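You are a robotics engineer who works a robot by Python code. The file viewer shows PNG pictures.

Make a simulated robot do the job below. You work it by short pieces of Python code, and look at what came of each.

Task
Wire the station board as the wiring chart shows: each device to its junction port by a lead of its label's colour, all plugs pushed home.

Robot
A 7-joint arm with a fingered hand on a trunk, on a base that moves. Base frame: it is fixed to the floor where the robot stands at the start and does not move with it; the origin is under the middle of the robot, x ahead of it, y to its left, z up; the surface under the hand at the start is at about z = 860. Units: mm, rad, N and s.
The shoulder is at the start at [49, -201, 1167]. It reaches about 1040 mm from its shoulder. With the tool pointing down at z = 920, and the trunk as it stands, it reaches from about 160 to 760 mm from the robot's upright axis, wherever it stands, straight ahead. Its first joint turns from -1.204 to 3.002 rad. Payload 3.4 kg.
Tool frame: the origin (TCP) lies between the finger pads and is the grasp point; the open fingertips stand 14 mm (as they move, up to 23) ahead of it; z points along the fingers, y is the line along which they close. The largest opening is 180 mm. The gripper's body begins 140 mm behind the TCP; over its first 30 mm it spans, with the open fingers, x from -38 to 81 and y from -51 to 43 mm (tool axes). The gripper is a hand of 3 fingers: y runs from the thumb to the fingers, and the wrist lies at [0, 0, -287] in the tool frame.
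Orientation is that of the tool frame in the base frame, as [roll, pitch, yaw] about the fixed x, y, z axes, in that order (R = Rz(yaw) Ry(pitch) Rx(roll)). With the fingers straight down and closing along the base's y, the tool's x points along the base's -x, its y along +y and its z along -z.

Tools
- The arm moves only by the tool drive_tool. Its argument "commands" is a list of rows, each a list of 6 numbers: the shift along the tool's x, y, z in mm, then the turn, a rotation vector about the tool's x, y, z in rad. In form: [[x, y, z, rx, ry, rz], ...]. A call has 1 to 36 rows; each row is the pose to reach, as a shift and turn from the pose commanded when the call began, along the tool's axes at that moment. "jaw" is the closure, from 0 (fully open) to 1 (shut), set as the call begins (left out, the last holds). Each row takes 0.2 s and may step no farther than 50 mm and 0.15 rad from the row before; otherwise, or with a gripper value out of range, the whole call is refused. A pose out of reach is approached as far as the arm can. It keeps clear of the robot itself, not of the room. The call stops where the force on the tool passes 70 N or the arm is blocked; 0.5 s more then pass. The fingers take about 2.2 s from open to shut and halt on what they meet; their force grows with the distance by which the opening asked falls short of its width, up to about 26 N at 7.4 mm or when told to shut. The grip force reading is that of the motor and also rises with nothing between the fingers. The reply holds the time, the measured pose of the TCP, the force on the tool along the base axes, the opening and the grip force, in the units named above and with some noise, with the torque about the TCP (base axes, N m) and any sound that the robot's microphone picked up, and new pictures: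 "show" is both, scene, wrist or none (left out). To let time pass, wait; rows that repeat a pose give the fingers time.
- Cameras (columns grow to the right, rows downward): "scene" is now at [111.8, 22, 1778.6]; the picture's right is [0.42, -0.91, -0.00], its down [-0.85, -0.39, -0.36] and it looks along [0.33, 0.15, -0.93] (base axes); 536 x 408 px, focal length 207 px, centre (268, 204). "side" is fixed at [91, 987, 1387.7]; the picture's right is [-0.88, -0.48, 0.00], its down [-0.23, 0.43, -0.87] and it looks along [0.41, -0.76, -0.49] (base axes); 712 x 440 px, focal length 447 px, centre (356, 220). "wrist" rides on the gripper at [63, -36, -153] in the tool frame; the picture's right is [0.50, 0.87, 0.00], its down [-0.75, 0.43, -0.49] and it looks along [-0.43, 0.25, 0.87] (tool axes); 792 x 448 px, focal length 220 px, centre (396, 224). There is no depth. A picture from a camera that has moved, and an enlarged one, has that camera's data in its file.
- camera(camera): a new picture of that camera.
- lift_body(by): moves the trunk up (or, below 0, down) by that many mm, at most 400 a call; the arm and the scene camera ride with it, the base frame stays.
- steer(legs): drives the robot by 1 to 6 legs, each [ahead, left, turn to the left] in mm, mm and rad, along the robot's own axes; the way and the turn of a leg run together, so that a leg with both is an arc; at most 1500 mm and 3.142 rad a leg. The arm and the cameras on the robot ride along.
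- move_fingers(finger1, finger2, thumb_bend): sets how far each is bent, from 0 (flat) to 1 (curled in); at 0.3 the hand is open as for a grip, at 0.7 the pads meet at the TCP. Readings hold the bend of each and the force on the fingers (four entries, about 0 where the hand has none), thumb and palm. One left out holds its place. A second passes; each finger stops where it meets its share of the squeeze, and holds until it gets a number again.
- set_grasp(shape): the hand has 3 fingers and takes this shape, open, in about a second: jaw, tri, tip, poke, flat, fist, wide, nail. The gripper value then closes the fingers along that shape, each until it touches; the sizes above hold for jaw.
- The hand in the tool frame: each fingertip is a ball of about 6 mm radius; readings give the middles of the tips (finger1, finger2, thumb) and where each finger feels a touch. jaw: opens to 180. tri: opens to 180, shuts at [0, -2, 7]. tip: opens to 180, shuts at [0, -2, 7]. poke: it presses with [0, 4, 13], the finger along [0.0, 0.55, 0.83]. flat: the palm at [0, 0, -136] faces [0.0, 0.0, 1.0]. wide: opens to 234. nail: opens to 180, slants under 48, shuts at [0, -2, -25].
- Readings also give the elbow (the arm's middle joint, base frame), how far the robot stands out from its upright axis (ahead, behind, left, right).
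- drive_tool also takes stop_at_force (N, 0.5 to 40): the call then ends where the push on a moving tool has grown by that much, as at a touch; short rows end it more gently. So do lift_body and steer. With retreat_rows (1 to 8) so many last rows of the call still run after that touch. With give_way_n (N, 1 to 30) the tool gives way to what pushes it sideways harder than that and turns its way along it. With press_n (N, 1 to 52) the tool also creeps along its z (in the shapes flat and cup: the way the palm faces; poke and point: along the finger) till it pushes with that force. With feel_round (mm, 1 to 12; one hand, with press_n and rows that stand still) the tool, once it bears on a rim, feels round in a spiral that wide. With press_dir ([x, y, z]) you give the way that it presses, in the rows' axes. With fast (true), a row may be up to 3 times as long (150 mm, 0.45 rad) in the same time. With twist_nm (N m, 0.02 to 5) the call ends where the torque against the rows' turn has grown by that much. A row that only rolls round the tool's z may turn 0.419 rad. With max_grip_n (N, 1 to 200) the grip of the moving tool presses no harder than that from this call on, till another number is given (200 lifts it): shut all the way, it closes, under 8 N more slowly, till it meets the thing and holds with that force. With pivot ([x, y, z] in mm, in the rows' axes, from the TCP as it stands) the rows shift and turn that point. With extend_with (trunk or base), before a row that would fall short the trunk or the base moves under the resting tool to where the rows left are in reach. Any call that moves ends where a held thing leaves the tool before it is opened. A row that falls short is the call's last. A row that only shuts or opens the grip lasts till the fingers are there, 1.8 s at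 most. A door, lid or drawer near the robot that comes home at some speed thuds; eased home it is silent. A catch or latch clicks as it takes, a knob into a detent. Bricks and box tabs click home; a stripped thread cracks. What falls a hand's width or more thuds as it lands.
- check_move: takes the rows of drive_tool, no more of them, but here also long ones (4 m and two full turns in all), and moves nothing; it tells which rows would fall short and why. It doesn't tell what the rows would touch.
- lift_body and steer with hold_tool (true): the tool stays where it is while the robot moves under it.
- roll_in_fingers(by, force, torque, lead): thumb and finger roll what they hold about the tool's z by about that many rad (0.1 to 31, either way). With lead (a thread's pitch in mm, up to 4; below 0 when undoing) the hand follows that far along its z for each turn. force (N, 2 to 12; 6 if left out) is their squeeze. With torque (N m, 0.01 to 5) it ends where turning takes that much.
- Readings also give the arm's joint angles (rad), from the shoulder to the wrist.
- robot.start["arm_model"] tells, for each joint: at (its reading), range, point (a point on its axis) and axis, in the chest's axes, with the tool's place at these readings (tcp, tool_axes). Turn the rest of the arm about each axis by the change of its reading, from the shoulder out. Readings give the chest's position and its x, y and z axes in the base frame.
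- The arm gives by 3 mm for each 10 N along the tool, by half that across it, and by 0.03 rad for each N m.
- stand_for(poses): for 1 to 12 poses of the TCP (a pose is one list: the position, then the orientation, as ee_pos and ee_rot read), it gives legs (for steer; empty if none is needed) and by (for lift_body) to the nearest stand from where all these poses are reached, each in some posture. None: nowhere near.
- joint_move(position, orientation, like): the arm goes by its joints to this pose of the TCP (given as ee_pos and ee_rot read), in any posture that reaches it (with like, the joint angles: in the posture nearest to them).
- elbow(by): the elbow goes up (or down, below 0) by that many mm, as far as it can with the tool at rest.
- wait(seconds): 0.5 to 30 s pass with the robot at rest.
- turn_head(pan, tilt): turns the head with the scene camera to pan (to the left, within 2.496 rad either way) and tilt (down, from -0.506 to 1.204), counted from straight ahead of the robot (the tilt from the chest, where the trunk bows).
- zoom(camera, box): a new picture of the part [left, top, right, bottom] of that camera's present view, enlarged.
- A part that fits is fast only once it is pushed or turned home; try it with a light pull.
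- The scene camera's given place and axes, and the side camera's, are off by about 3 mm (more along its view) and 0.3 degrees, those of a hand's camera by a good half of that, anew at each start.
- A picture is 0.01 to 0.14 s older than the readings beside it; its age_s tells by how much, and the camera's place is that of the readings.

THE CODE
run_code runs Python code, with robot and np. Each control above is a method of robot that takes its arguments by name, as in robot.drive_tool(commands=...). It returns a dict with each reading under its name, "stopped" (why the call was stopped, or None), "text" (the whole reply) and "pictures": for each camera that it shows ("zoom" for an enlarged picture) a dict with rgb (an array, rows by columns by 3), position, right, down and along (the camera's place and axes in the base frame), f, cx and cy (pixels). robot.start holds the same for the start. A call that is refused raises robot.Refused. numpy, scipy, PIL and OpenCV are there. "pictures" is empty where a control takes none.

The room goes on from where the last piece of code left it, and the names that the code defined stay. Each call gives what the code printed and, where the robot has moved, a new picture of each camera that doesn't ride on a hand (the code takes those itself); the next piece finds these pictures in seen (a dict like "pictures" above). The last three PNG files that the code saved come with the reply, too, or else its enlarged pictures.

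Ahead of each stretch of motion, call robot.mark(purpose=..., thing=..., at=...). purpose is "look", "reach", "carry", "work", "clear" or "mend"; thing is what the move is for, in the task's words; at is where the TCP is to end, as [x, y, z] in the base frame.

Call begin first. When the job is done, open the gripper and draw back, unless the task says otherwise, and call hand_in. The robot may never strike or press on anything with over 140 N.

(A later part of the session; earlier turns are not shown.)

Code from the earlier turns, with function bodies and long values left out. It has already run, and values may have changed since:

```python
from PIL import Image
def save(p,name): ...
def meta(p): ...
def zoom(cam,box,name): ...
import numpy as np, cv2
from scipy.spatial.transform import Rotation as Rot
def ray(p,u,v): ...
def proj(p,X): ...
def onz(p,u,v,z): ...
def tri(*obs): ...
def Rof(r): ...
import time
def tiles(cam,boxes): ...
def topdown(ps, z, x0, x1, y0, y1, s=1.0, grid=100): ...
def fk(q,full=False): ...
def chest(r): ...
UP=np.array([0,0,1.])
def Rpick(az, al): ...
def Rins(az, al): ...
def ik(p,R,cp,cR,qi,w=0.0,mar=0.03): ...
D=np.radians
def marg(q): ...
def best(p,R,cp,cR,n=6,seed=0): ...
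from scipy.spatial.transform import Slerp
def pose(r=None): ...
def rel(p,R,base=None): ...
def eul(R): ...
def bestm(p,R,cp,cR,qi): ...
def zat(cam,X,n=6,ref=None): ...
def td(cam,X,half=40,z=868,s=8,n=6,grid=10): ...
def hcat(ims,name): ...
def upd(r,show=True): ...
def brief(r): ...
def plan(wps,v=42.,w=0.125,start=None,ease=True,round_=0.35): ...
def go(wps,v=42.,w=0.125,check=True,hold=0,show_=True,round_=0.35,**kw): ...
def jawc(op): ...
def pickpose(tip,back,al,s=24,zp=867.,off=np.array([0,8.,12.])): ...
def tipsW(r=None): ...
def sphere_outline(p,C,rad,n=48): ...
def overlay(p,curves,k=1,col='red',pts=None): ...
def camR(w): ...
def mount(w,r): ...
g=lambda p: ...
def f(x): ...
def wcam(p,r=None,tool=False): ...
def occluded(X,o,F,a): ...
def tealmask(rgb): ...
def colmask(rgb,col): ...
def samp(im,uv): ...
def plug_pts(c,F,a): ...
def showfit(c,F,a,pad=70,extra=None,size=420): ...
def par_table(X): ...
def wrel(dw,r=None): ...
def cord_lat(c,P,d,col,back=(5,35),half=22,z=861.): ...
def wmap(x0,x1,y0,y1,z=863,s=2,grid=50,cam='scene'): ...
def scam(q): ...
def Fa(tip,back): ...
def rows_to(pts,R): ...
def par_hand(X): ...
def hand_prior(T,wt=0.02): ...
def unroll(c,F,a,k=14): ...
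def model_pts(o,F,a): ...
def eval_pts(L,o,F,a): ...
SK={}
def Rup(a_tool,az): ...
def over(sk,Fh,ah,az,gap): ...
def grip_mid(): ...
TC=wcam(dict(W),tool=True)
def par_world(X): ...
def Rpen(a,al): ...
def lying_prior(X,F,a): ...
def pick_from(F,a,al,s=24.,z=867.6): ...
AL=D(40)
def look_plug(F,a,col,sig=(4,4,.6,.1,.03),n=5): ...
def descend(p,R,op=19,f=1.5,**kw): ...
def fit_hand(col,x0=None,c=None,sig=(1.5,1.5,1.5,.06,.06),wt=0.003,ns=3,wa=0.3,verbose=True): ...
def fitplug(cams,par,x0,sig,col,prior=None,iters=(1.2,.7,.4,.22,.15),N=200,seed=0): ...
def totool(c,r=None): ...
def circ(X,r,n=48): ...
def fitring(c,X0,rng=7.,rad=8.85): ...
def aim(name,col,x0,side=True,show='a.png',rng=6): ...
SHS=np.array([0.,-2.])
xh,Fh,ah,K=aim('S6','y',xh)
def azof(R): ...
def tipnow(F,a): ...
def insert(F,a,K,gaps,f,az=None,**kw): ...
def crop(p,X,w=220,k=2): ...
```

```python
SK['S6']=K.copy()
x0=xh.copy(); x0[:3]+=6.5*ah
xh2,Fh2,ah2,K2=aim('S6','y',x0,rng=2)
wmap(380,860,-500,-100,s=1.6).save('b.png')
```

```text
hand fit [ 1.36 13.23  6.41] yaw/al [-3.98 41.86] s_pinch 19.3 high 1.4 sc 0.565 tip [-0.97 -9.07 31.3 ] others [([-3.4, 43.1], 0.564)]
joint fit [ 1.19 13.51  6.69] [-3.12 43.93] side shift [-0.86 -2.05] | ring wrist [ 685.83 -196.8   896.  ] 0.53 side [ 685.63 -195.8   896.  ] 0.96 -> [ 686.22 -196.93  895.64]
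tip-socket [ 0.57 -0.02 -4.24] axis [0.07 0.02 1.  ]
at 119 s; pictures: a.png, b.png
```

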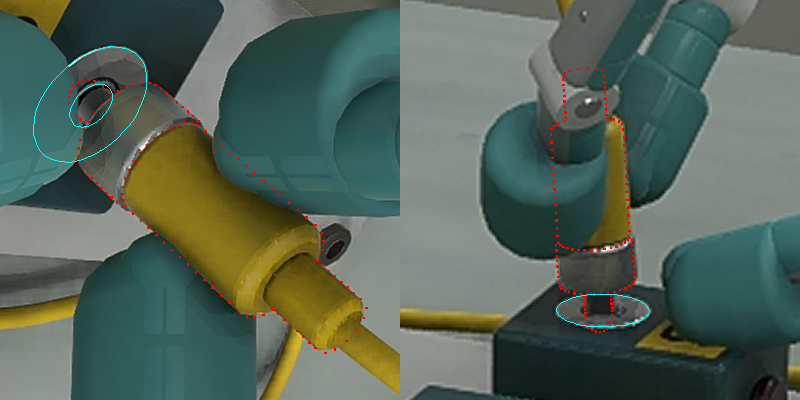

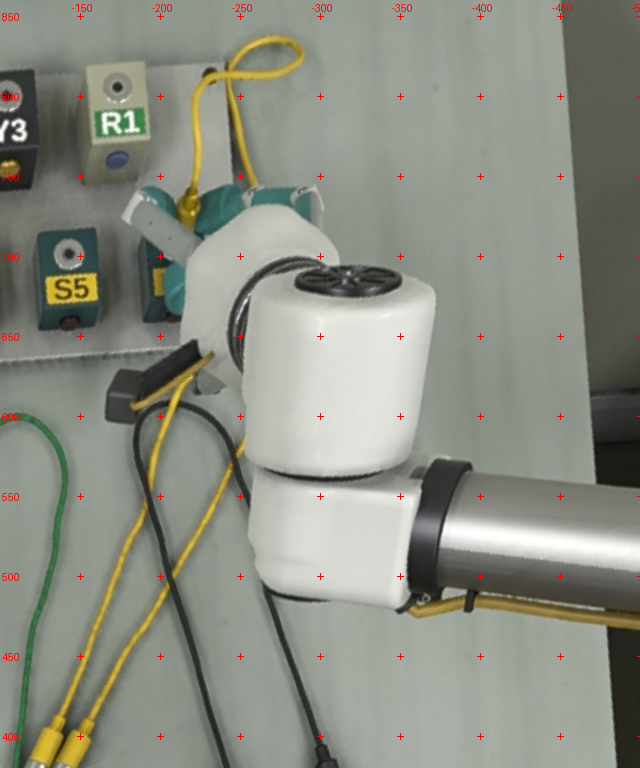

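```python
r=upd(robot.drive_tool(commands=[wrel([-0.5,0,0.8])],max_grip_n=22)); print(r['bend'])
r=upd(robot.move_fingers(finger1=0.72,finger2=0.72,thumb_bend=0.685)); print(r['bend'])
hcat([crop(zat('side',K+UP*20,6),K+UP*20),Image.fromarray(zat('wrist',Fh,5,ref=TC)['rgb'])],'a.png')
```

```text
t 119.3 stop: None | p [674.7, -198.4, 921.2] F [1.2, -1.0, 5.5] M [0.01, -0.05, 0.02] open 13.4 grip 5.2 
   ff [5.5, 5.8, 0.0, 0.0, 0.1, 0.0] tips [[11.7, 9.4, 10.4], [-8.8, 8.7, 7.5], [0.8, -16.4, 8.0]] q [1.306, 0.998, -1.963, 2.105, 0.309, -0.96, 1.592]
   >> ['touch: [[8.2, 10.0, 9.4], [-6.2, 8.8, 9.0], -]', "joints allow a turn about the tool's z of: [3.316, -4.887]"]
[0.65, 0.67, 0.66]
t 120.2 stop: None | p [673.1, -197.9, 919.7] F [-2.8, -0.1, 1.4] M [-0.01, 0.02, 0.02] open 0.0 grip 3.5 
   ff [2.7, 4.6, 0.0, 0.0, 0.0, 0.0] tips [[6.6, 0.1, 7.5], [-6.5, -1.9, 5.1], [-0.4, -11.0, 8.3]] q [1.306, 1.0, -1.965, 2.108, 0.314, -0.962, 1.59]
   >> ['mean force: [-1.78, -0.16, 3.42]', 'touch: [[5.2, 2.4, 14.6], [-3.3, 0.7, 12.9], -]']
[0.7, 0.71, 0.69]
at 120 s; pictures: scene, side, a.png
```

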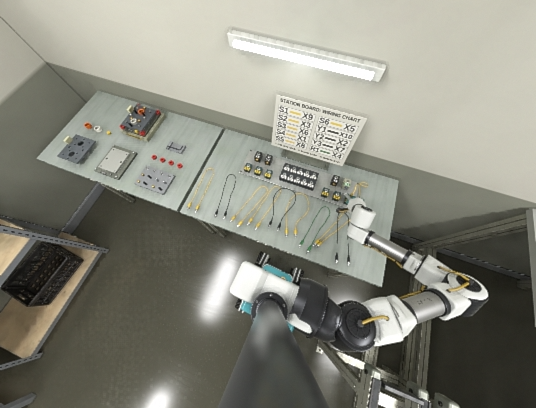

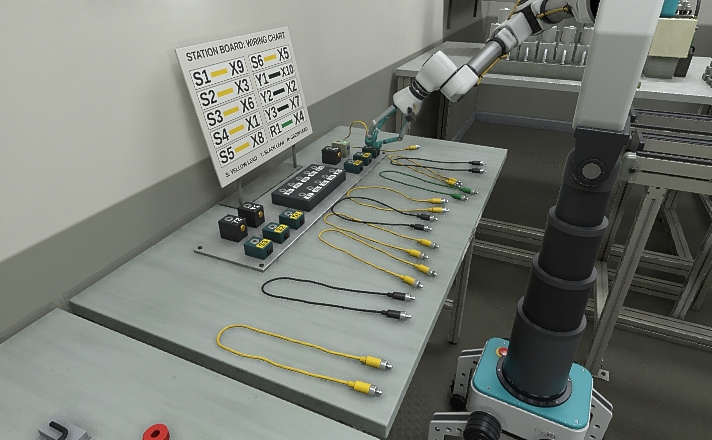

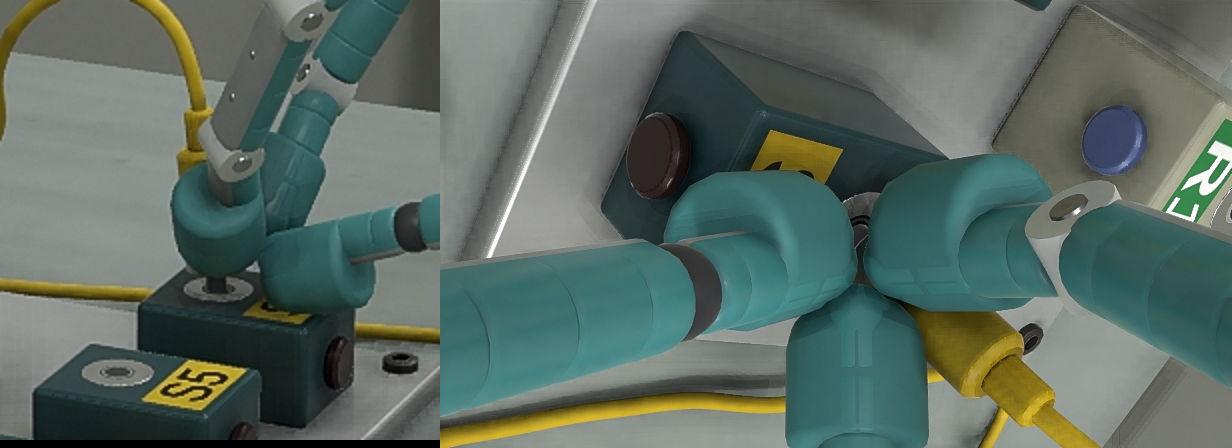

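```python
r=upd(robot.move_fingers(finger1=0.635,finger2=0.635))
r=go([(pose()[0]+[0,0,22],pose()[1])],v=10,jaw=jawc(30),max_grip_n=8)
hcat([crop(zat('side',K+UP*20,6),K+UP*20),Image.fromarray(zat('wrist',Fh,4,ref=TC)['rgb'])],'a.png')
```

```text
t 121.1 stop: None | p [673.6, -198.4, 920.0] F [0.1, 0.3, 0.3] M [-0.01, 0.01, 0.02] open 13.9 grip 0.0 
   ff [0.0, 0.0, 0.0, 0.0, 0.0, 0.0] tips [[20.1, 11.0, 6.7], [-19.9, 9.8, 6.5], [-0.4, -11.0, 8.3]] q [1.306, 0.998, -1.965, 2.107, 0.314, -0.962, 1.59]
   >> ['mean force: [-0.91, 0.03, 0.32]']
t 122.3 stop: None | p [673.4, -198.2, 941.6] F [-0.9, 0.1, 0.2] M [-0.01, 0.02, 0.02] open 29.4 grip 0.0 
   ff [0.0, 0.1, 0.1, 0.0, 0.0, 0.1] tips [[18.9, 10.4, 7.9], [-19.9, 9.8, 6.5], [0.5, -22.3, 7.1]] q [1.339, 1.014, -1.95, 2.143, 0.363, -0.988, 1.56]
   >> ["joints allow a turn about the tool's z of: [3.316, -4.887]"]
at 122 s; pictures: scene, side, a.png
```

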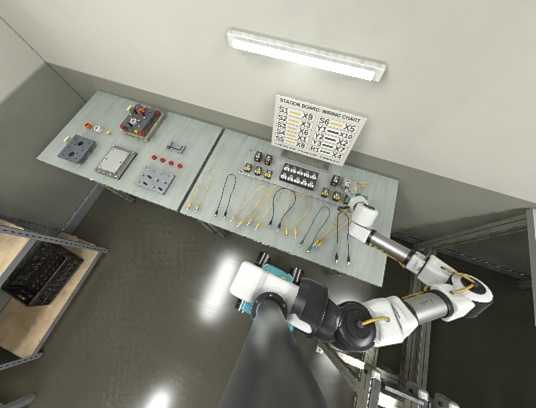

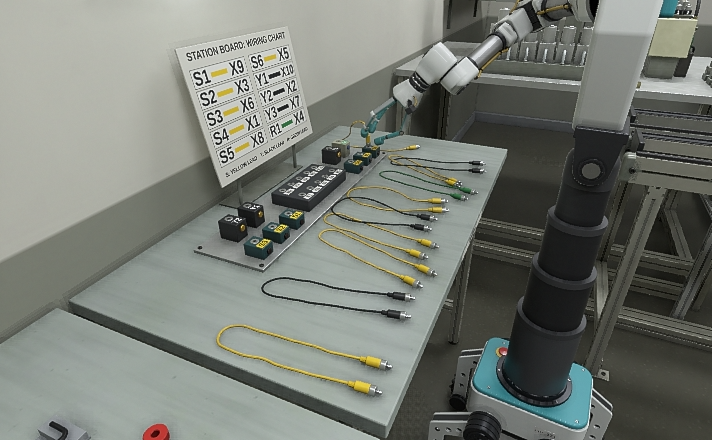

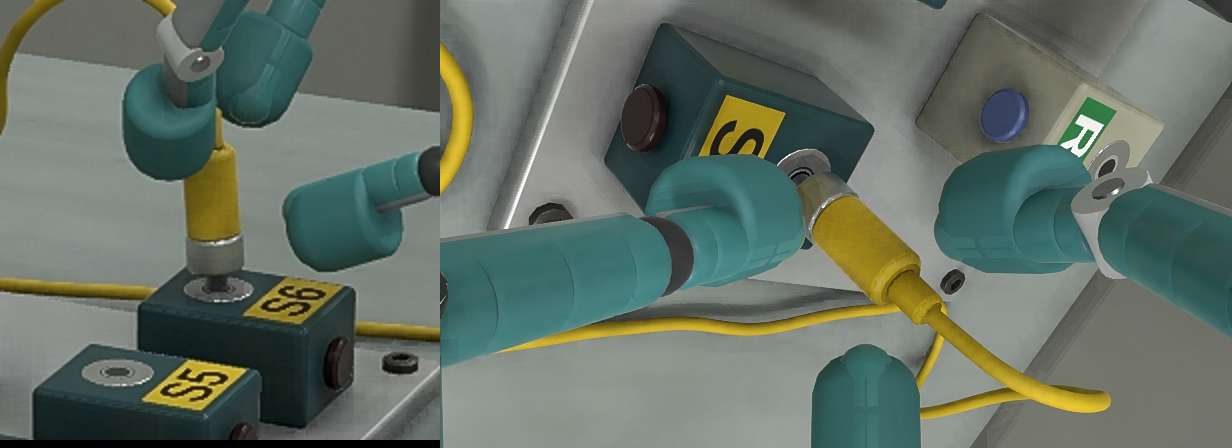

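```python
def par_sock(X):
    a=np.c_[X[:,3],X[:,4],np.ones(len(X))]; a/=np.linalg.norm(a,axis=1)[:,None]; return X[:,:3],a
def look_sock(K,col,gap=5,side=True,n=5,sg=2.):
    pp,RR=pose(); cw=wcam(zat('wrist',RR.T@(K+UP*20-pp),n,ref=TC)); cams=[cw]
    pr=lambda X,F,a: .02*(((F-(F[:,2:]-K[2])*a)[:,:2]-K[:2])**2).sum(1)+.3*(X[:,3:5]**2).sum(1)+.002*((X[:,5:]-SHS)**2).sum(1)
    if side: cs=zat('side',K+UP*20,6); cs['shift']=5; cams.append(cs)
    x,F,a,sc=fitplug(cams,par_sock,[*(K+UP*gap),0,0,*SHS],[.7,.7,sg,.05,.05,.7,.7],col,prior=pr,N=240)
    print('in socket: face-K',F-K,'axis',a,'sc %.2f'%sc,x[5:])
    ims=[showfit(cw,F,a,size=400)]+([showfit(cs,F+x[5]*cs['right']+x[6]*cs['down'],a,size=400)] if side else [])
    return F,a,ims
K=np.array([686.4,-197.1,895.8]); SHS=np.array([-.6,-1.8])
F,a,ims=look_sock(K,'y'); hcat(ims,'a.png')
pp,RR=pose(); print(RR.T@(F+37*a-pp))
```

```text
in socket: face-K [0.88 0.21 6.7 ] axis [ 0.09 -0.02  1.  ] sc 1.19 [-0.7  -0.92]
[-0.65 11.88 12.55]
at 122 s; pictures: a.png
```

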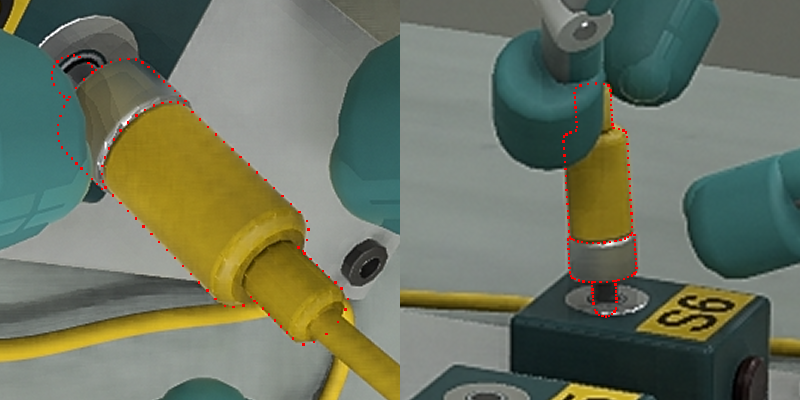

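```python
pp,RR=pose(); p=F+38*a-RR@np.array([0,4.5,7.3])
r=go([(p,RR)],v=6,jaw=jawc(20))
r=upd(robot.move_fingers(finger1=0.71,finger2=0.71)); print(r['bend'],tipsW()-K)
hcat([crop(zat('side',K+UP*20,6),K+UP*20),Image.fromarray(zat('wrist',Fh,5,ref=TC)['rgb'])],'a.png')
```

```text
t 123.4 stop: None | p [682.7, -198.1, 942.7] F [0.0, 0.0, -0.4] M [-0.01, 0.02, 0.0] open 18.8 grip 0.0 
   ff [0.0, 0.0, 0.0, 0.1, 0.0, 0.0] tips [[14.8, 7.5, 7.6], [-14.4, 7.5, 6.9], [0.0, -16.4, 7.0]] q [1.346, 1.004, -1.941, 2.122, 0.384, -0.981, 1.548]
   >> ["joints allow a turn about the tool's z of: [3.316, -4.887]"]
t 124.7 stop: None | p [683.3, -197.4, 943.4] F [-0.5, 0.4, 0.8] M [-0.02, 0.01, 0.03] open 7.1 grip 4.8 
   ff [4.6, 4.4, 0.0, 0.0, 0.1, 0.1] tips [[7.5, 4.6, 7.2], [-8.2, 4.0, 6.4], [0.0, -16.4, 7.0]] q [1.346, 1.004, -1.941, 2.124, 0.384, -0.981, 1.546]
   >> ['mean force: [0.27, -0.36, 1.12]', 'touch: [[3.9, 3.9, 6.4], [-4.3, 3.6, 7.2], -]']
[0.69, 0.69, 0.66] [[  4.45   7.87  45.24]
 [  4.61  -7.86  44.85]
 [-11.39  -0.27  31.81]]
at 125 s; pictures: scene, side, a.png
```

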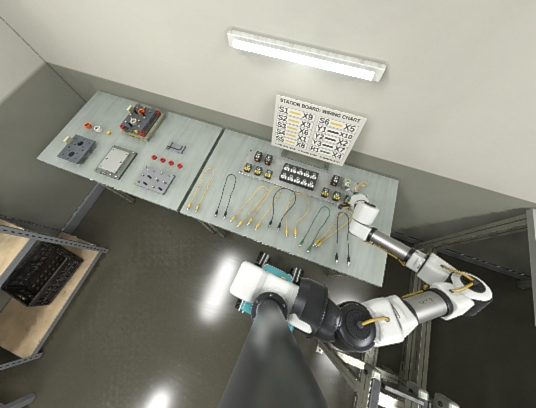

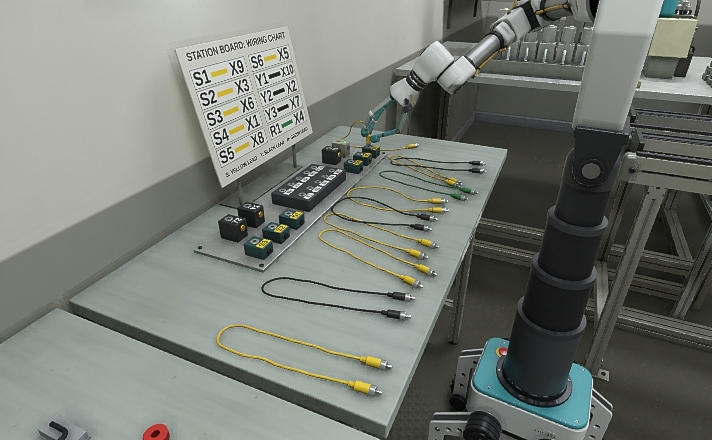

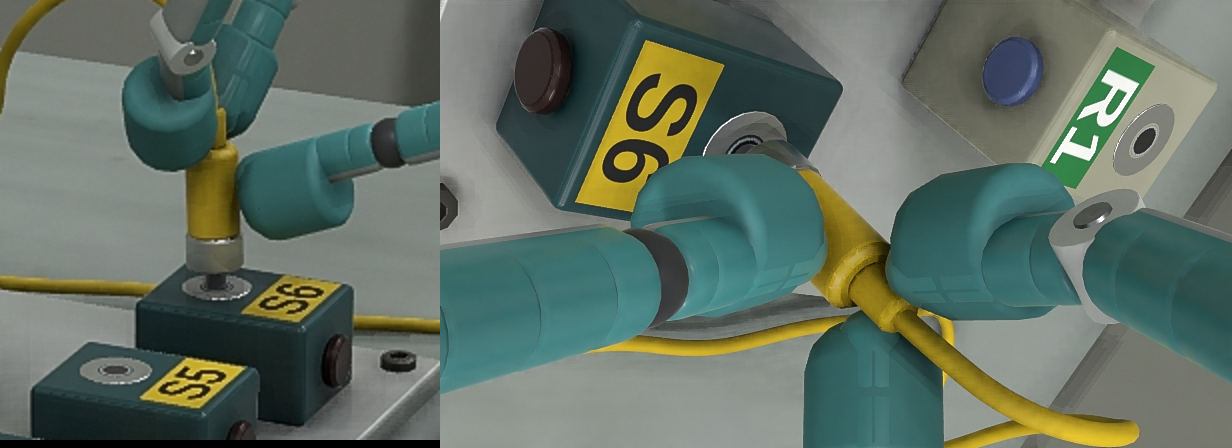

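```python
r=upd(robot.drive_tool(commands=[wrel([-2,0,-1]),wrel([-4,0,-2.5])]+[wrel([-4.2,0,-d]) for d in (4.5,6.5,8.5,10.5,12.5,14,14,14)],stop_at_force=16)); print(r['bend'],tipsW()-K)
hcat([crop(zat('side',K+UP*20,6),K+UP*20),Image.fromarray(zat('wrist',Fh,5,ref=TC)['rgb'])],'a.png')
```

```text
t 129.8 stop: None | p [680.7, -197.8, 935.2] F [1.2, -1.3, 9.5] M [-0.04, -0.12, -0.01] open 11.8 grip 5.9 
   ff [4.5, 6.5, 0.1, 0.0, 0.0, 0.0] tips [[7.6, 9.5, 7.4], [-8.4, 9.5, 6.9], [0.0, -16.4, 7.0]] q [1.328, 0.998, -1.957, 2.11, 0.339, -0.967, 1.576]
   >> ['mean force: [1.34, -0.64, 9.78]', 'touch: [[4.3, 7.4, 8.0], [-4.7, 6.9, 7.6], -]', "joints allow a turn about the tool's z of: [3.316, -4.887]"]
[0.68, 0.68, 0.66] [[  5.75   7.74  40.1 ]
 [  6.6   -8.25  39.84]
 [-13.84  -0.66  23.54]]
at 130 s; pictures: scene, side, a.png
```

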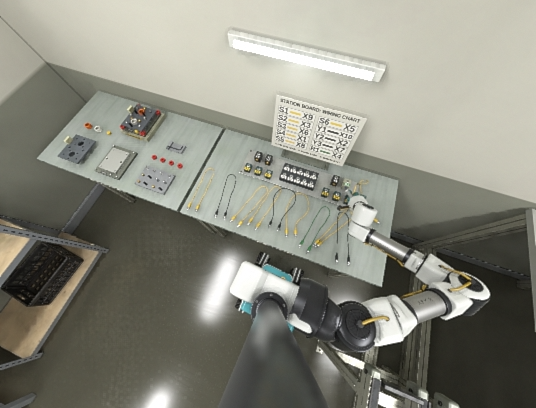

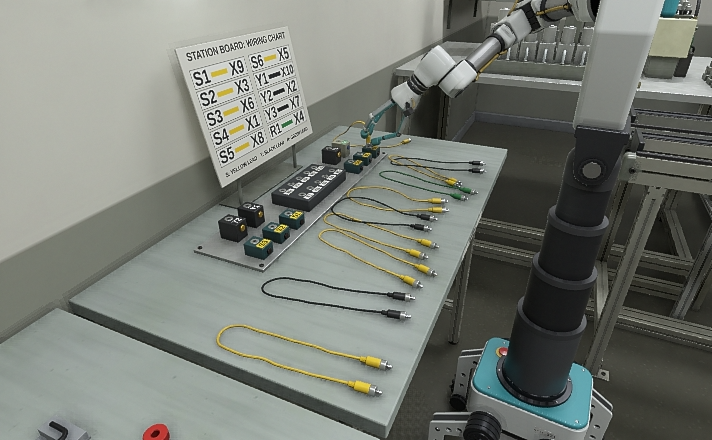

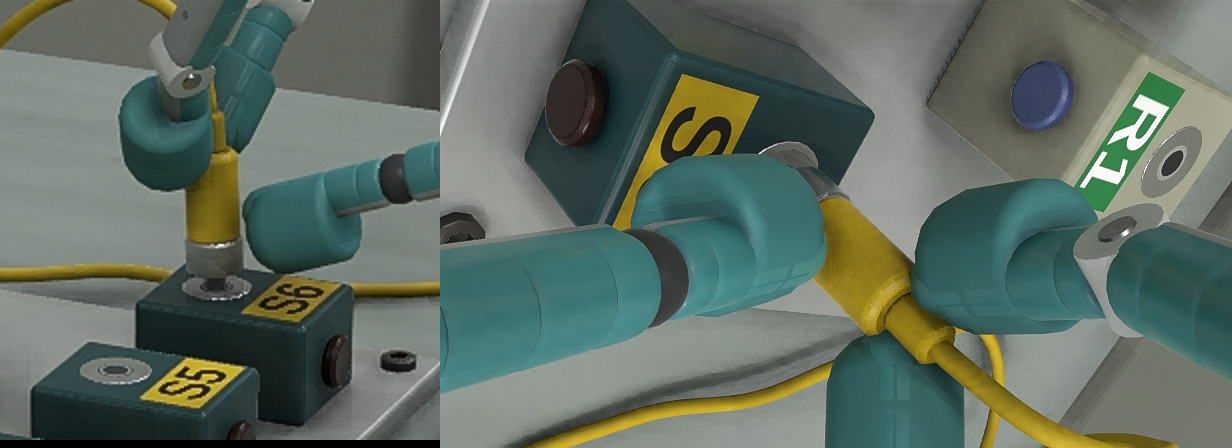

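```python
r=upd(robot.drive_tool(commands=[wrel([-2.5,0,-.5]),wrel([-5,0,-2]),wrel([-6,0,-4]),wrel([-7,0,-6]),wrel([-7.5,0,-8]),wrel([-8,0,-10]),wrel([-8,0,-10]),wrel([-8,0,-10])],stop_at_force=14)); print(r['bend'],tipsW()-K)
hcat([crop(zat('side',K+UP*20,6),K+UP*20),Image.fromarray(zat('wrist',Fh,5,ref=TC)['rgb'])],'a.png')
```

```text
t 134.4 stop: None | p [673.6, -197.8, 928.1] F [1.4, -0.4, 15.6] M [0.02, -0.19, 0.01] open 13.9 grip 7.8 
   ff [7.0, 8.6, 0.1, 0.0, 0.0, 0.1] tips [[8.3, 13.0, 6.9], [-9.8, 12.2, 7.0], [0.0, -16.4, 7.0]] q [1.3, 1.007, -1.957, 2.115, 0.297, -0.965, 1.592]
   >> ['mean force: [1.55, -0.33, 15.13]', 'touch: [[4.1, 9.8, 9.2], [-5.8, 10.3, 8.4], -]', "joints allow a turn about the tool's z of: [3.316, -4.887]", 'heard: snap']
[0.67, 0.67, 0.66] [[  0.92   8.52  35.79]
 [  1.74  -9.53  34.45]
 [-20.8   -0.65  16.37]]
at 135 s; pictures: scene, side, a.png
```

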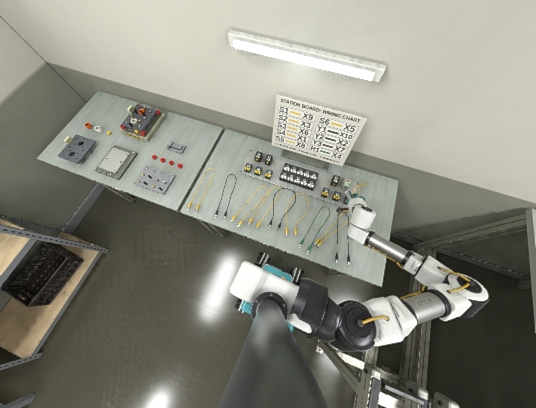

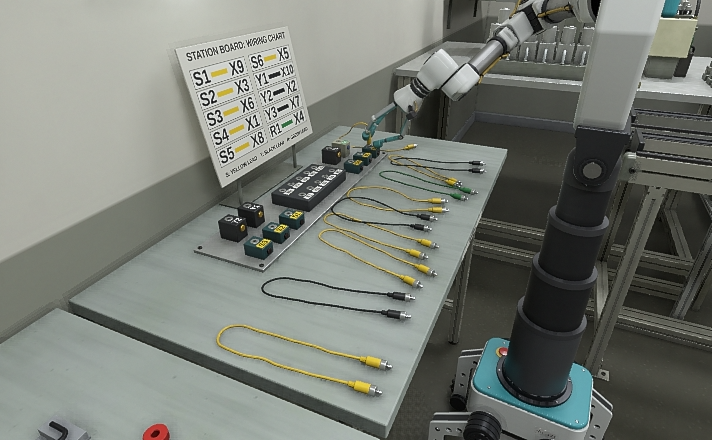

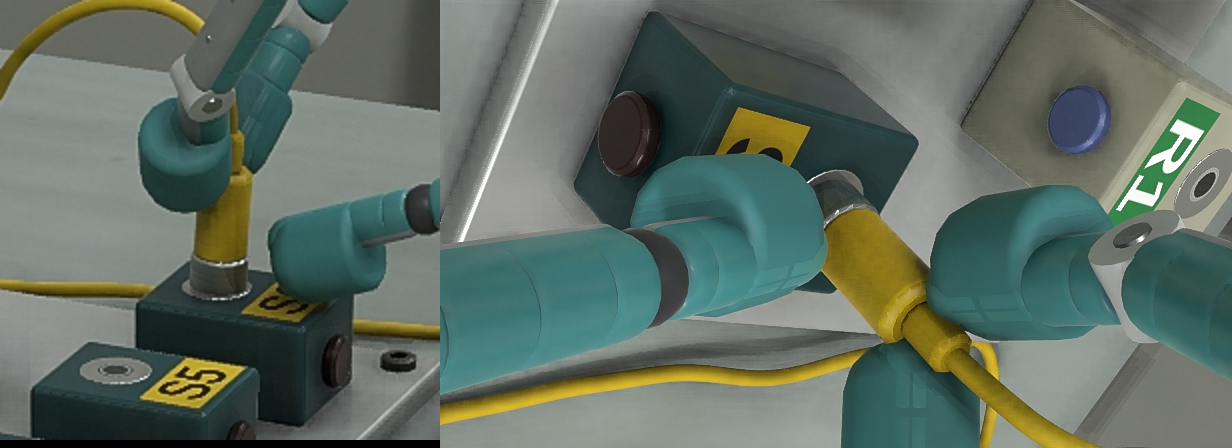

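```python
r=upd(robot.drive_tool(commands=[wrel([3.5,0,5]),wrel([7,0,10]),wrel([9.5,0,14.5]),wrel([11.5,0,18]),wrel([12,0,20]),wrel([12,0,20])])); print(tipsW()-K)
i1=crop(zat('side',K+UP*20,6),K+UP*20)
pp,RR=pose()
robot.mark(purpose='clear',thing='plug in S6',at=[float(v) for v in pp+[-60,-20,55]])
r=upd(robot.drive_tool(commands=[wrel([0,0,0]),wrel([-5,0,4]),wrel([-22,-2,20]),wrel([-48,-12,44]),wrel([-60,-20,55])],jaw=jawc(34)))
hcat([i1,crop(zat('side',K+UP*20,6),K+UP*20)],'a.png')
save(zat('side',[650,-330,880],4),'b.png')
```

```text
t 139.6 stop: None | p [683.9, -197.2, 939.1] F [-1.2, 0.2, -0.8] M [0.0, 0.04, -0.02] open 8.5 grip 2.5 
   ff [1.8, 1.5, 0.1, 0.0, 1.9, 0.0] tips [[6.5, 4.8, 5.2], [-8.4, 4.0, 7.7], [-0.7, -19.6, 8.6]] q [1.335, 0.998, -1.941, 2.114, 0.374, -0.976, 1.552]
   >> ['touch: [[2.6, 1.3, 5.0], [-4.5, 1.6, 4.6], [-0.7, -13.4, 11.4]]', "joints allow a turn about the tool's z of: [3.316, -4.887]"]
[[  4.01   6.93  42.56]
 [  6.05  -7.75  39.54]
 [-12.22  -0.77  24.23]]
t 142.8 stop: None | p [621.4, -217.3, 993.9] F [-0.7, -0.7, -0.6] M [0.0, 0.01, 0.0] open 33.2 grip 0.0 
   ff [0.1, 0.0, 0.0, 0.0, 0.0, 0.1] tips [[20.0, 11.3, 7.7], [-19.6, 11.1, 6.1], [0.0, -24.3, 8.6]] q [1.41, 1.168, -1.953, 2.363, 0.4, -1.072, 1.52]
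   >> ["joints allow a turn about the tool's z of: [1.571, -4.712]"]
at 143 s; pictures: scene, side, a.png, b.png
```

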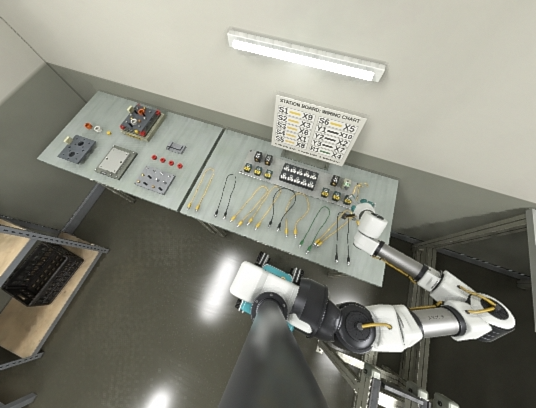

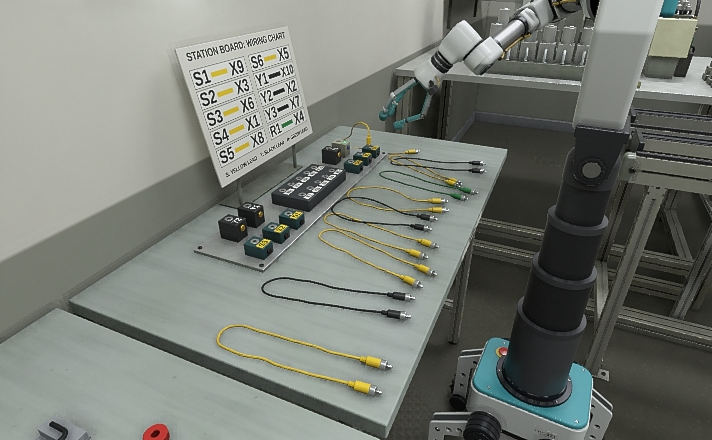

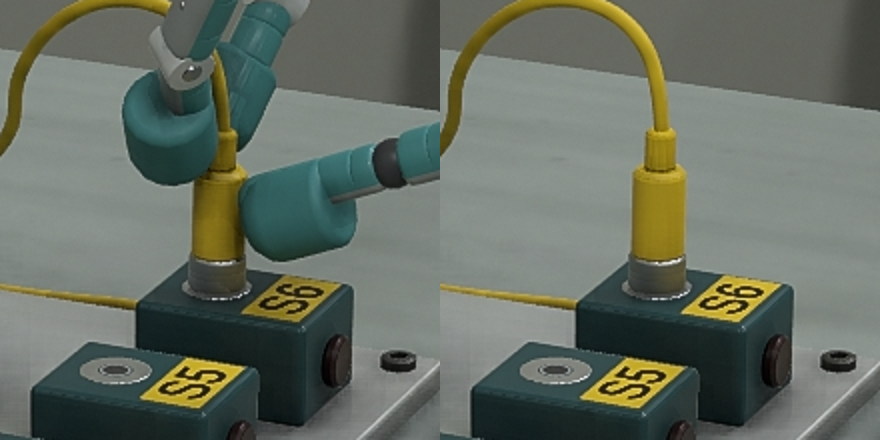

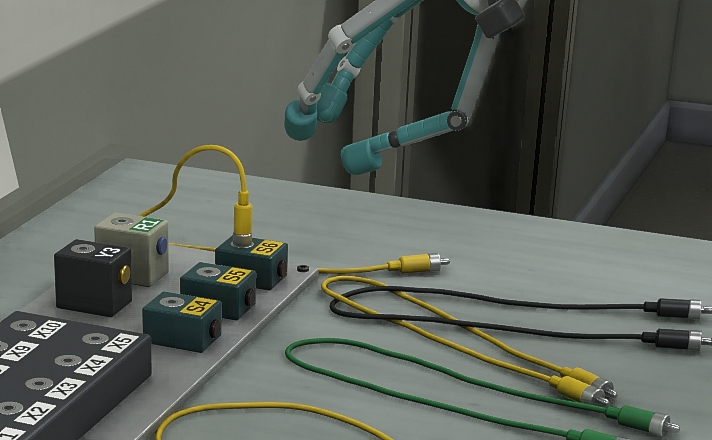

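```python
pa=zat('side',[570,-305,866],6); time.sleep(.5); pb=zat('side',[570,-305,866],6)
print((np.abs(pb['rgb'].astype(int)-pa['rgb']).max(2)>45).sum())
save(pb,'a.png')
wmap(440,860,-460,-140,s=2,cam='wrist').save('b.png')
```

```text
0
at 143 s; pictures: a.png, b.png
```

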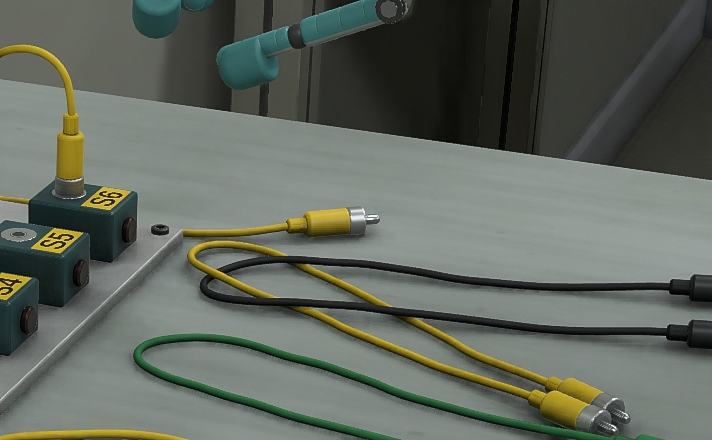

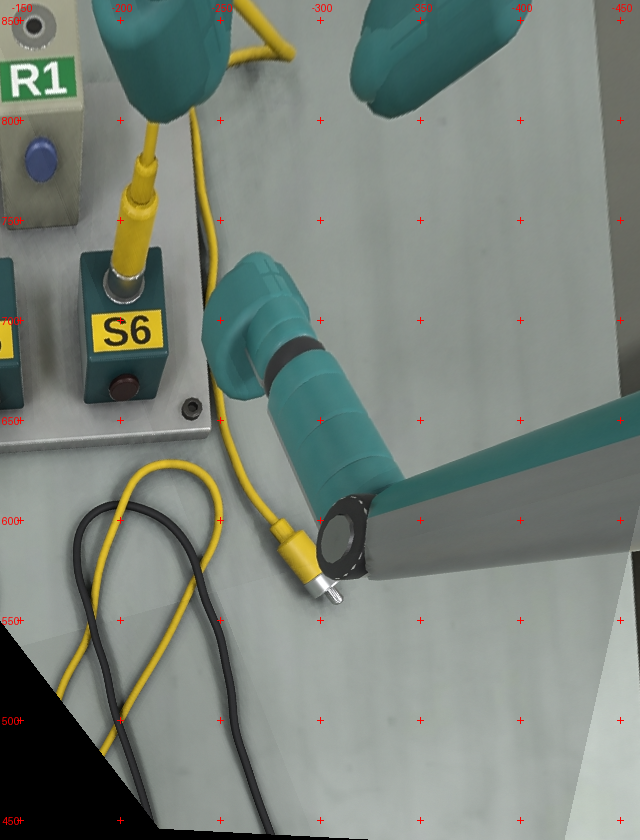

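```python
OFFN=np.array([0,5.7,7.3])
def neck_pose(F,a,al,s=38.,z=867.0):
    R=Rpick(np.arctan2(-a[1],-a[0]),al); P=F+s*a; P[2]=z; return P-R@OFFN,R
def hover_of(p,a,back=22,up=17): return p+back*np.array([a[0],a[1],0])+UP*up
F,a=Fa((558,-310),(599,-279)); A1=D(72); p,R=neck_pose(F,a,A1); h=hover_of(p,a,6,24)
robot.mark(purpose='reach',thing='yellow lead, plug for X5',at=[float(v) for v in p])
r=go([(h+[0,0,35],R),(h,R)],jaw=jawc(34),v=40,w=.13,max_grip_n=7)
F,a,sc,c=look_plug(F,a,'y'); hcat([showfit(c,F,a,pad=160),Image.fromarray(zat('side',pose()[0]+UP*40,4)['rgb'])],'a.png')
```

```text
t 145.5 stop: None | p [599.8, -278.9, 900.8] F [-0.6, 0.7, 0.0] M [0.04, 0.03, -0.02] open 33.2 grip 0.0 
   ff [0.1, 0.0, 0.0, 0.0, 0.0, 0.0] tips [[20.0, 11.3, 7.7], [-20.4, 10.2, 6.8], [0.0, -24.3, 8.6]] q [1.602, 0.703, -2.023, 1.663, 1.644, -1.435, 0.29]
   >> ["joints allow a turn about the tool's z of: [2.793, -3.142]"]
plug mid [ 576.19 -291.61  866.51] az/el [-142.35    1.54] sc 0.51
at 145 s; pictures: scene, side, a.png
```

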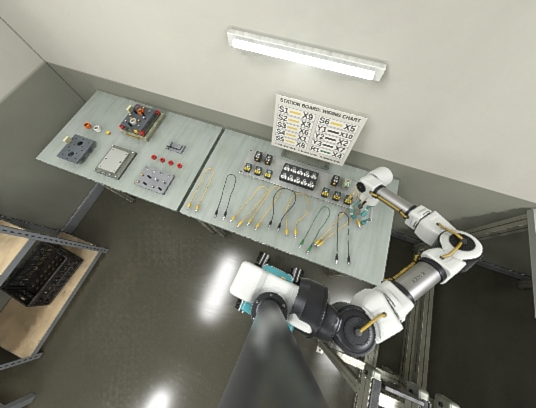

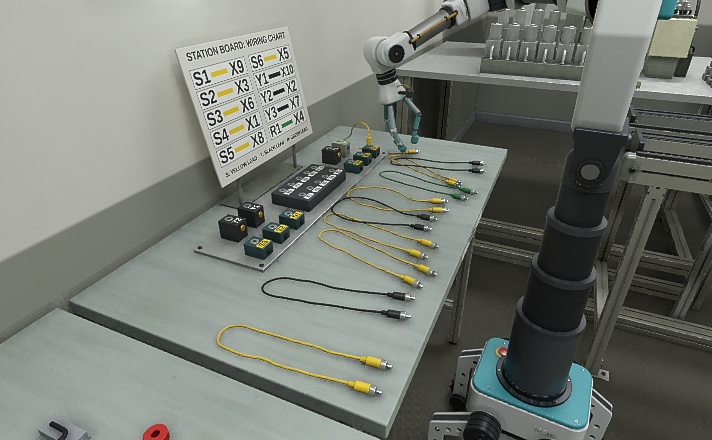

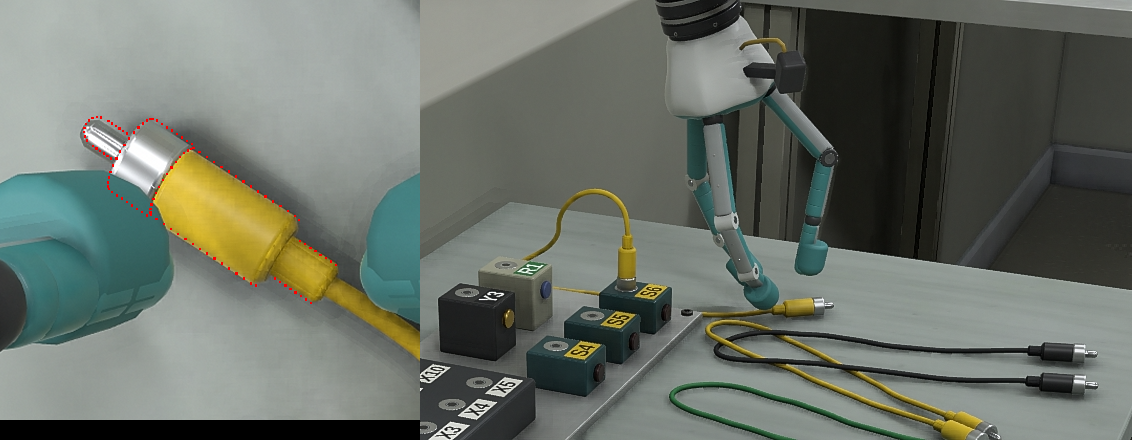

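```python
def descend2(p,R,a,f=1.5,bk=4,**kw):
    pp,RR=pose(); ah_=np.array([a[0],a[1],0]); m=p+bk*ah_+UP*6; n=max(2,int(np.ceil(np.linalg.norm(m-pp)/5)))
    pts=[pp+(m-pp)*k for k in np.arange(1,n+1)/n]+[p+bk*ah_*k+UP*u for k,u in((.5,3.5),(.15,1.8),(0,.6))]+[p-UP*k for k in(.5,1.5,2.5,3.5,4.5)]
    Rs=Slerp([0,1],Rot.from_matrix([RR,R]))(list(np.arange(1,n+1)/n)+[1]*8).as_matrix()
    return upd(robot.drive_tool(commands=[[float(x) for x in rel(q,Q)] for q,Q in zip(pts,Rs)],stop_at_force=f,**kw))
p,R=neck_pose(F,a,A1,z=868)
r=upd(robot.move_fingers(finger1=0.674,finger2=0.674,thumb_bend=0.52))
r=descend2(p,R,a,bk=1); print(p,tipsW(),F+38*a)
c1=zat('wrist',[0,0,10],5,ref=TC)
hcat([Image.fromarray(c1['rgb'])],'a.png')
```

```text
t 146.8 stop: None | p [599.7, -279.1, 900.6] F [0.8, -0.6, 0.0] M [-0.02, 0.0, 0.0] open 37.0 grip 0.1 
   ff [0.1, 0.0, 0.0, 0.0, 0.0, 0.0] tips [[11.7, 7.4, 8.4], [-11.4, 7.4, 8.0], [0.5, -43.8, 7.7]] q [1.602, 0.705, -2.023, 1.665, 1.642, -1.433, 0.29]
   >> ['mean force: [0.2, 0.25, -0.01]']
t 149.2 stop: stopped in row 9: the force on the tool changed by as much as was asked; the commanded pose now lies on the row's line, as far along as the tool got | p [590.8, -281.1, 877.5] F [0.1, -0.9, 1.0] M [-0.01, -0.01, -0.05] open 39.9 grip 0.7 
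   ff [0.5, 0.0, 0.0, 0.0, 0.0, 0.0] tips [[11.3, 7.2, 7.3], [-11.9, 6.9, 6.9], [-0.3, -46.1, 6.4]] q [1.564, 0.705, -2.035, 1.674, 1.6, -1.405, 0.297]
   >> ['touch: [[8.0, 9.2, 14.7], -, -]', "joints allow a turn about the tool's z of: [2.618, -3.142]", "stopped in row 9: the force on the tool changed by as much as was asked; the commanded pose now lies on the row's line, as far along as the tool got"]
[ 591.1  -280.11  876.7 ] [[ 587.52 -269.4   868.27]
 [ 601.62 -287.82  868.86]
 [ 554.77 -309.4   885.68]] [ 593.6  -278.18  867.1 ]
at 149 s; pictures: scene, side, a.png
```

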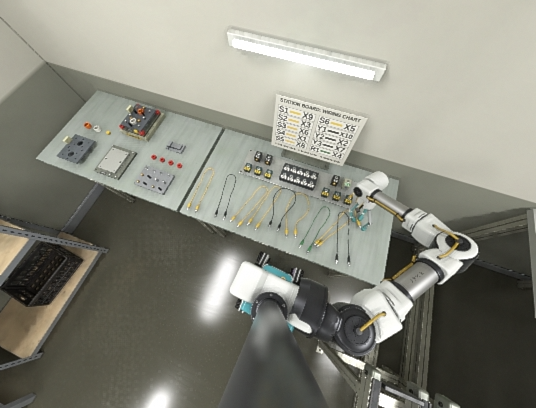

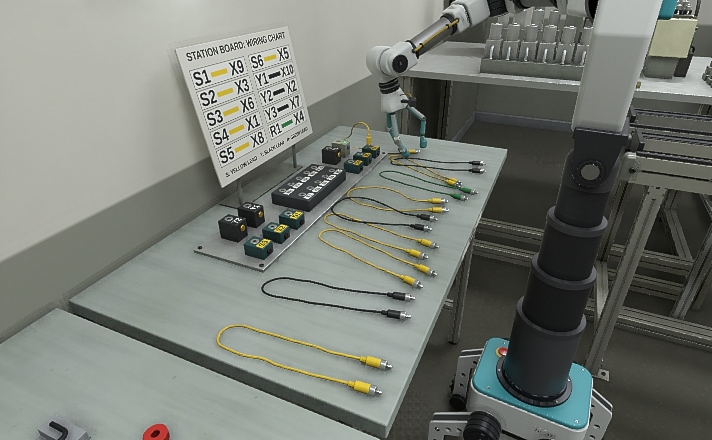

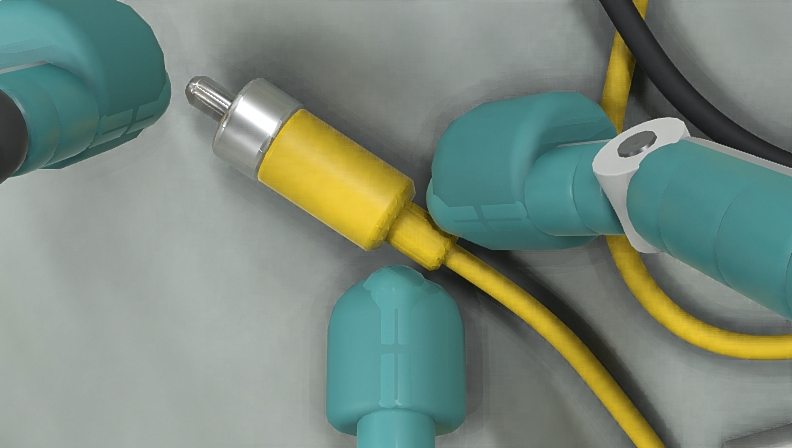

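```python
r=upd(robot.move_fingers(finger1=0.71,finger2=0.71)); print(tipsW())
pp,RR=pose(); R2=Rpick(D(186),A1); p2=np.array([478,-338,867.5])-R2@OFFN; p2[2]=pp[2]
robot.mark(purpose='carry',thing='yellow lead, plug for X5, shifted clear of S6',at=[float(v) for v in p2])
r=go([(pp+[-6,-5,9],RR),(p2+[8,2,9],R2),(p2+[0,0,1],R2)],v=22,round_=.2)
xh,Fh,ah,c=fit_hand('y',x0=[*(grip_mid()+14*np.array([0,-np.sin(A1),np.cos(A1)])),0,A1]); hcat([showfit(c,Fh,ah,pad=120),Image.fromarray(zat('side',pose()[0]+[60,0,20],4)['rgb'])],'a.png')
```

```text
t 150.6 stop: None | p [590.9, -281.2, 877.4] F [0.1, -0.8, 0.9] M [-0.02, 0.01, 0.02] open 37.6 grip 3.1 
   ff [3.0, 2.7, 0.0, 0.0, 0.1, 0.0] tips [[9.8, 5.3, 6.3], [-7.1, 3.7, 6.2], [-0.3, -46.1, 6.4]] q [1.564, 0.705, -2.035, 1.674, 1.6, -1.405, 0.297]
   >> ['mean force: [0.06, 0.05, 0.25]', 'touch: [[6.1, 4.5, 7.3], [-1.5, 4.2, 8.0], -]']
[[ 587.35 -271.59  869.72]
 [ 596.54 -285.85  870.39]
 [ 554.87 -309.5   885.58]]
t 152.6 stop: None | p [475.3, -336.8, 879.3] F [0.3, -0.5, 0.3] M [0.02, -0.01, 0.01] open 37.4 grip 3.2 
   ff [2.9, 2.8, 0.0, 0.1, 0.0, 0.0] tips [[11.1, 3.8, 6.8], [-6.2, 5.4, 6.1], [-0.3, -46.1, 6.4]] q [1.59, 1.059, -2.063, 1.977, 1.613, -1.349, 0.78]
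   >> ['touch: [[6.1, 4.6, 7.4], [-2.0, 5.3, 8.4], -]', "joints allow a turn about the tool's z of: [2.269, -3.665]"]
hand fit [ 0.39 -7.66 13.58] yaw/al [-7.4  68.15] s_pinch 38.2 high 2.1 sc 0.577 tip [ -3.92 -38.49  25.95] others [([-7.6, 68.0], 0.572), ([-8.6, 64.8], 0.557)]
at 153 s; pictures: scene, side, a.png
```

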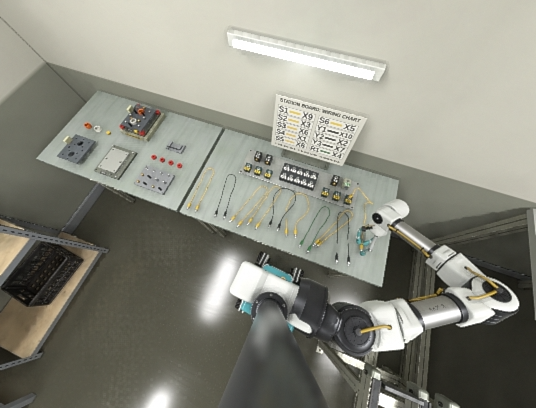

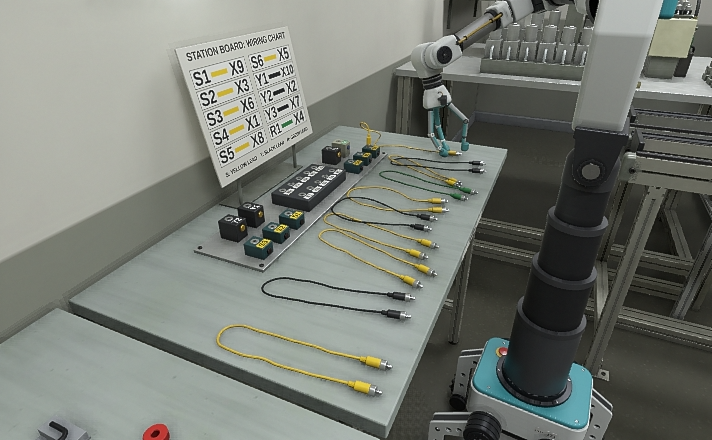

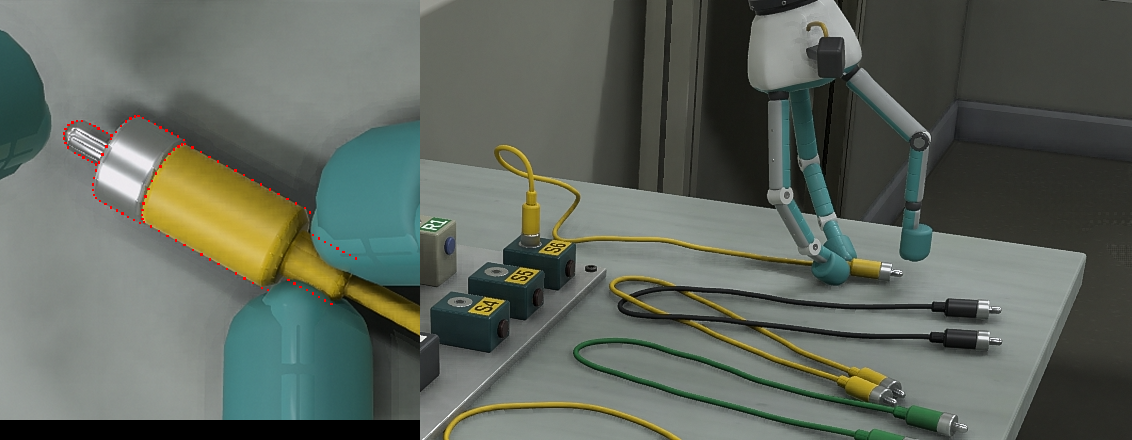

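```python
pp,RR=pose(); F=pp+RR@Fh; a=RR@ah; a[2]=0; a/=np.linalg.norm(a); F[2]=866.5
p,R=neck_pose(F,a,AL)
robot.mark(purpose='reach',thing='yellow lead, plug for X5',at=[float(v) for v in p])
r=upd(robot.move_fingers(finger1=0.672,finger2=0.672))
r=go([(p+5*a+UP*8,R)],v=20,w=.12)
r=upd(robot.move_fingers(thumb_bend=0.61))
F,a,sc,c=look_plug(F,a,'y',sig=(2,2,.6,.06,.03)); hcat([showfit(c,F,a,pad=160)],'a.png')
```

```text
t 153.5 stop: None | p [475.6, -336.9, 878.8] F [0.1, 1.0, 0.2] M [0.01, 0.01, 0.01] open 37.9 grip 0.0 
   ff [0.0, 0.1, 0.0, 0.0, 0.0, 0.0] tips [[11.1, 5.0, 7.3], [-11.2, 7.0, 6.5], [-0.3, -46.1, 6.4]] q [1.588, 1.059, -2.063, 1.976, 1.613, -1.349, 0.778]
   >> ['mean force: [0.43, 0.04, 0.08]']
t 155.4 stop: None | p [484.3, -334.5, 884.7] F [0.1, 0.3, 0.7] M [-0.02, 0.02, 0.0] open 39.4 grip 0.1 
   ff [0.0, 0.0, 0.0, 0.1, 0.0, 0.0] tips [[11.5, 5.9, 7.2], [-11.2, 7.0, 6.5], [-0.3, -46.1, 6.4]] q [1.456, 0.618, -2.056, 1.328, 1.99, -1.794, 0.428]
   >> ["joints allow a turn about the tool's z of: [2.618, -3.491]"]
t 156.7 stop: None | p [484.3, -334.6, 884.4] F [0.3, 0.0, -0.6] M [0.01, 0.05, 0.02] open 20.9 grip 0.1 
   ff [0.0, 0.0, 0.0, 0.1, 0.1, 0.0] tips [[11.5, 5.9, 7.2], [-11.2, 7.0, 6.5], [-0.1, -27.5, 6.7]] q [1.456, 0.618, -2.056, 1.328, 1.988, -1.794, 0.429]
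   >> ['mean force: [0.05, -0.19, -0.01]']
plug mid [ 467.57 -347.43  867.15] az/el [-148.26    2.96] sc 0.35
at 157 s; pictures: scene, side, a.png
```

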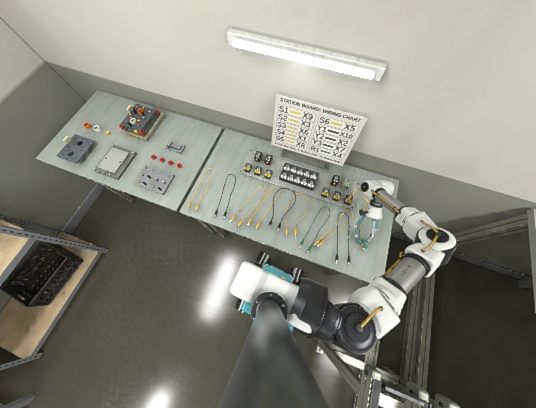

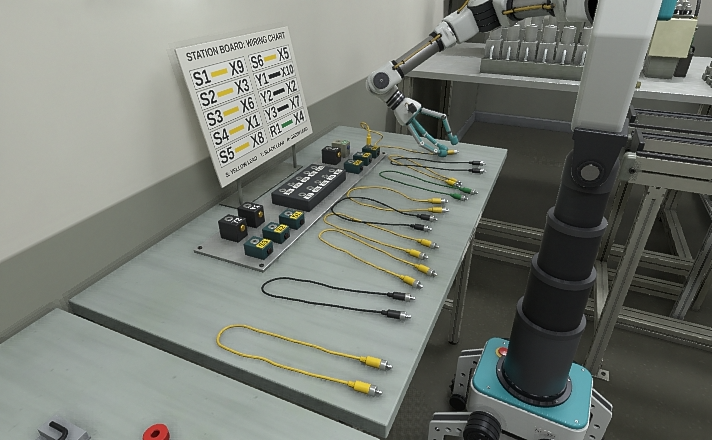

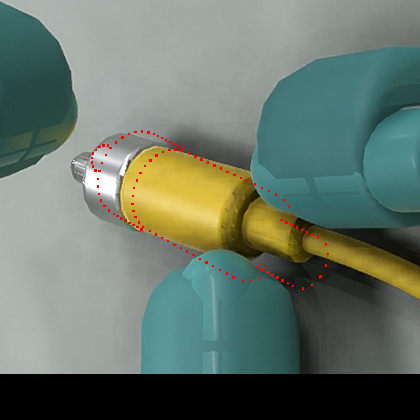

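```python
def look_plug(F,a,col,sig=(4,4,.6,.1,.03),n=4,azs=(0,),good=.52):
    pp,RR=pose(); c=wcam(zat('wrist',RR.T@(F+16*a-pp),n,ref=TC)); az=np.arctan2(-a[1],-a[0]); N_=F+38*a; out=[]
    for k,da in enumerate(azs):
        M=N_+22*np.array([np.cos(az+D(da)),np.sin(az+D(da)),0])
        out.append(fitplug([c],par_world,[M[0],M[1],866.6,az+D(da),0.01],sig,col,prior=lying_prior,seed=k))
        if out[-1][3]>good: break
    x,F,a,sc=max(out,key=lambda o:o[3])
    print('plug mid',x[:3],'az/el',np.degrees(x[3:])%360,'sc %.2f'%sc,len(out))
    return F,a,sc,c
F,a,sc,c=look_plug(F-4*a,a,'y',azs=(10,20,0)); hcat([showfit(c,F,a,pad=160)],'a.png')
```

```text
plug mid [ 465.12 -348.58  867.67] az/el [218.95   4.46] sc 0.57 1
at 157 s; pictures: a.png
```

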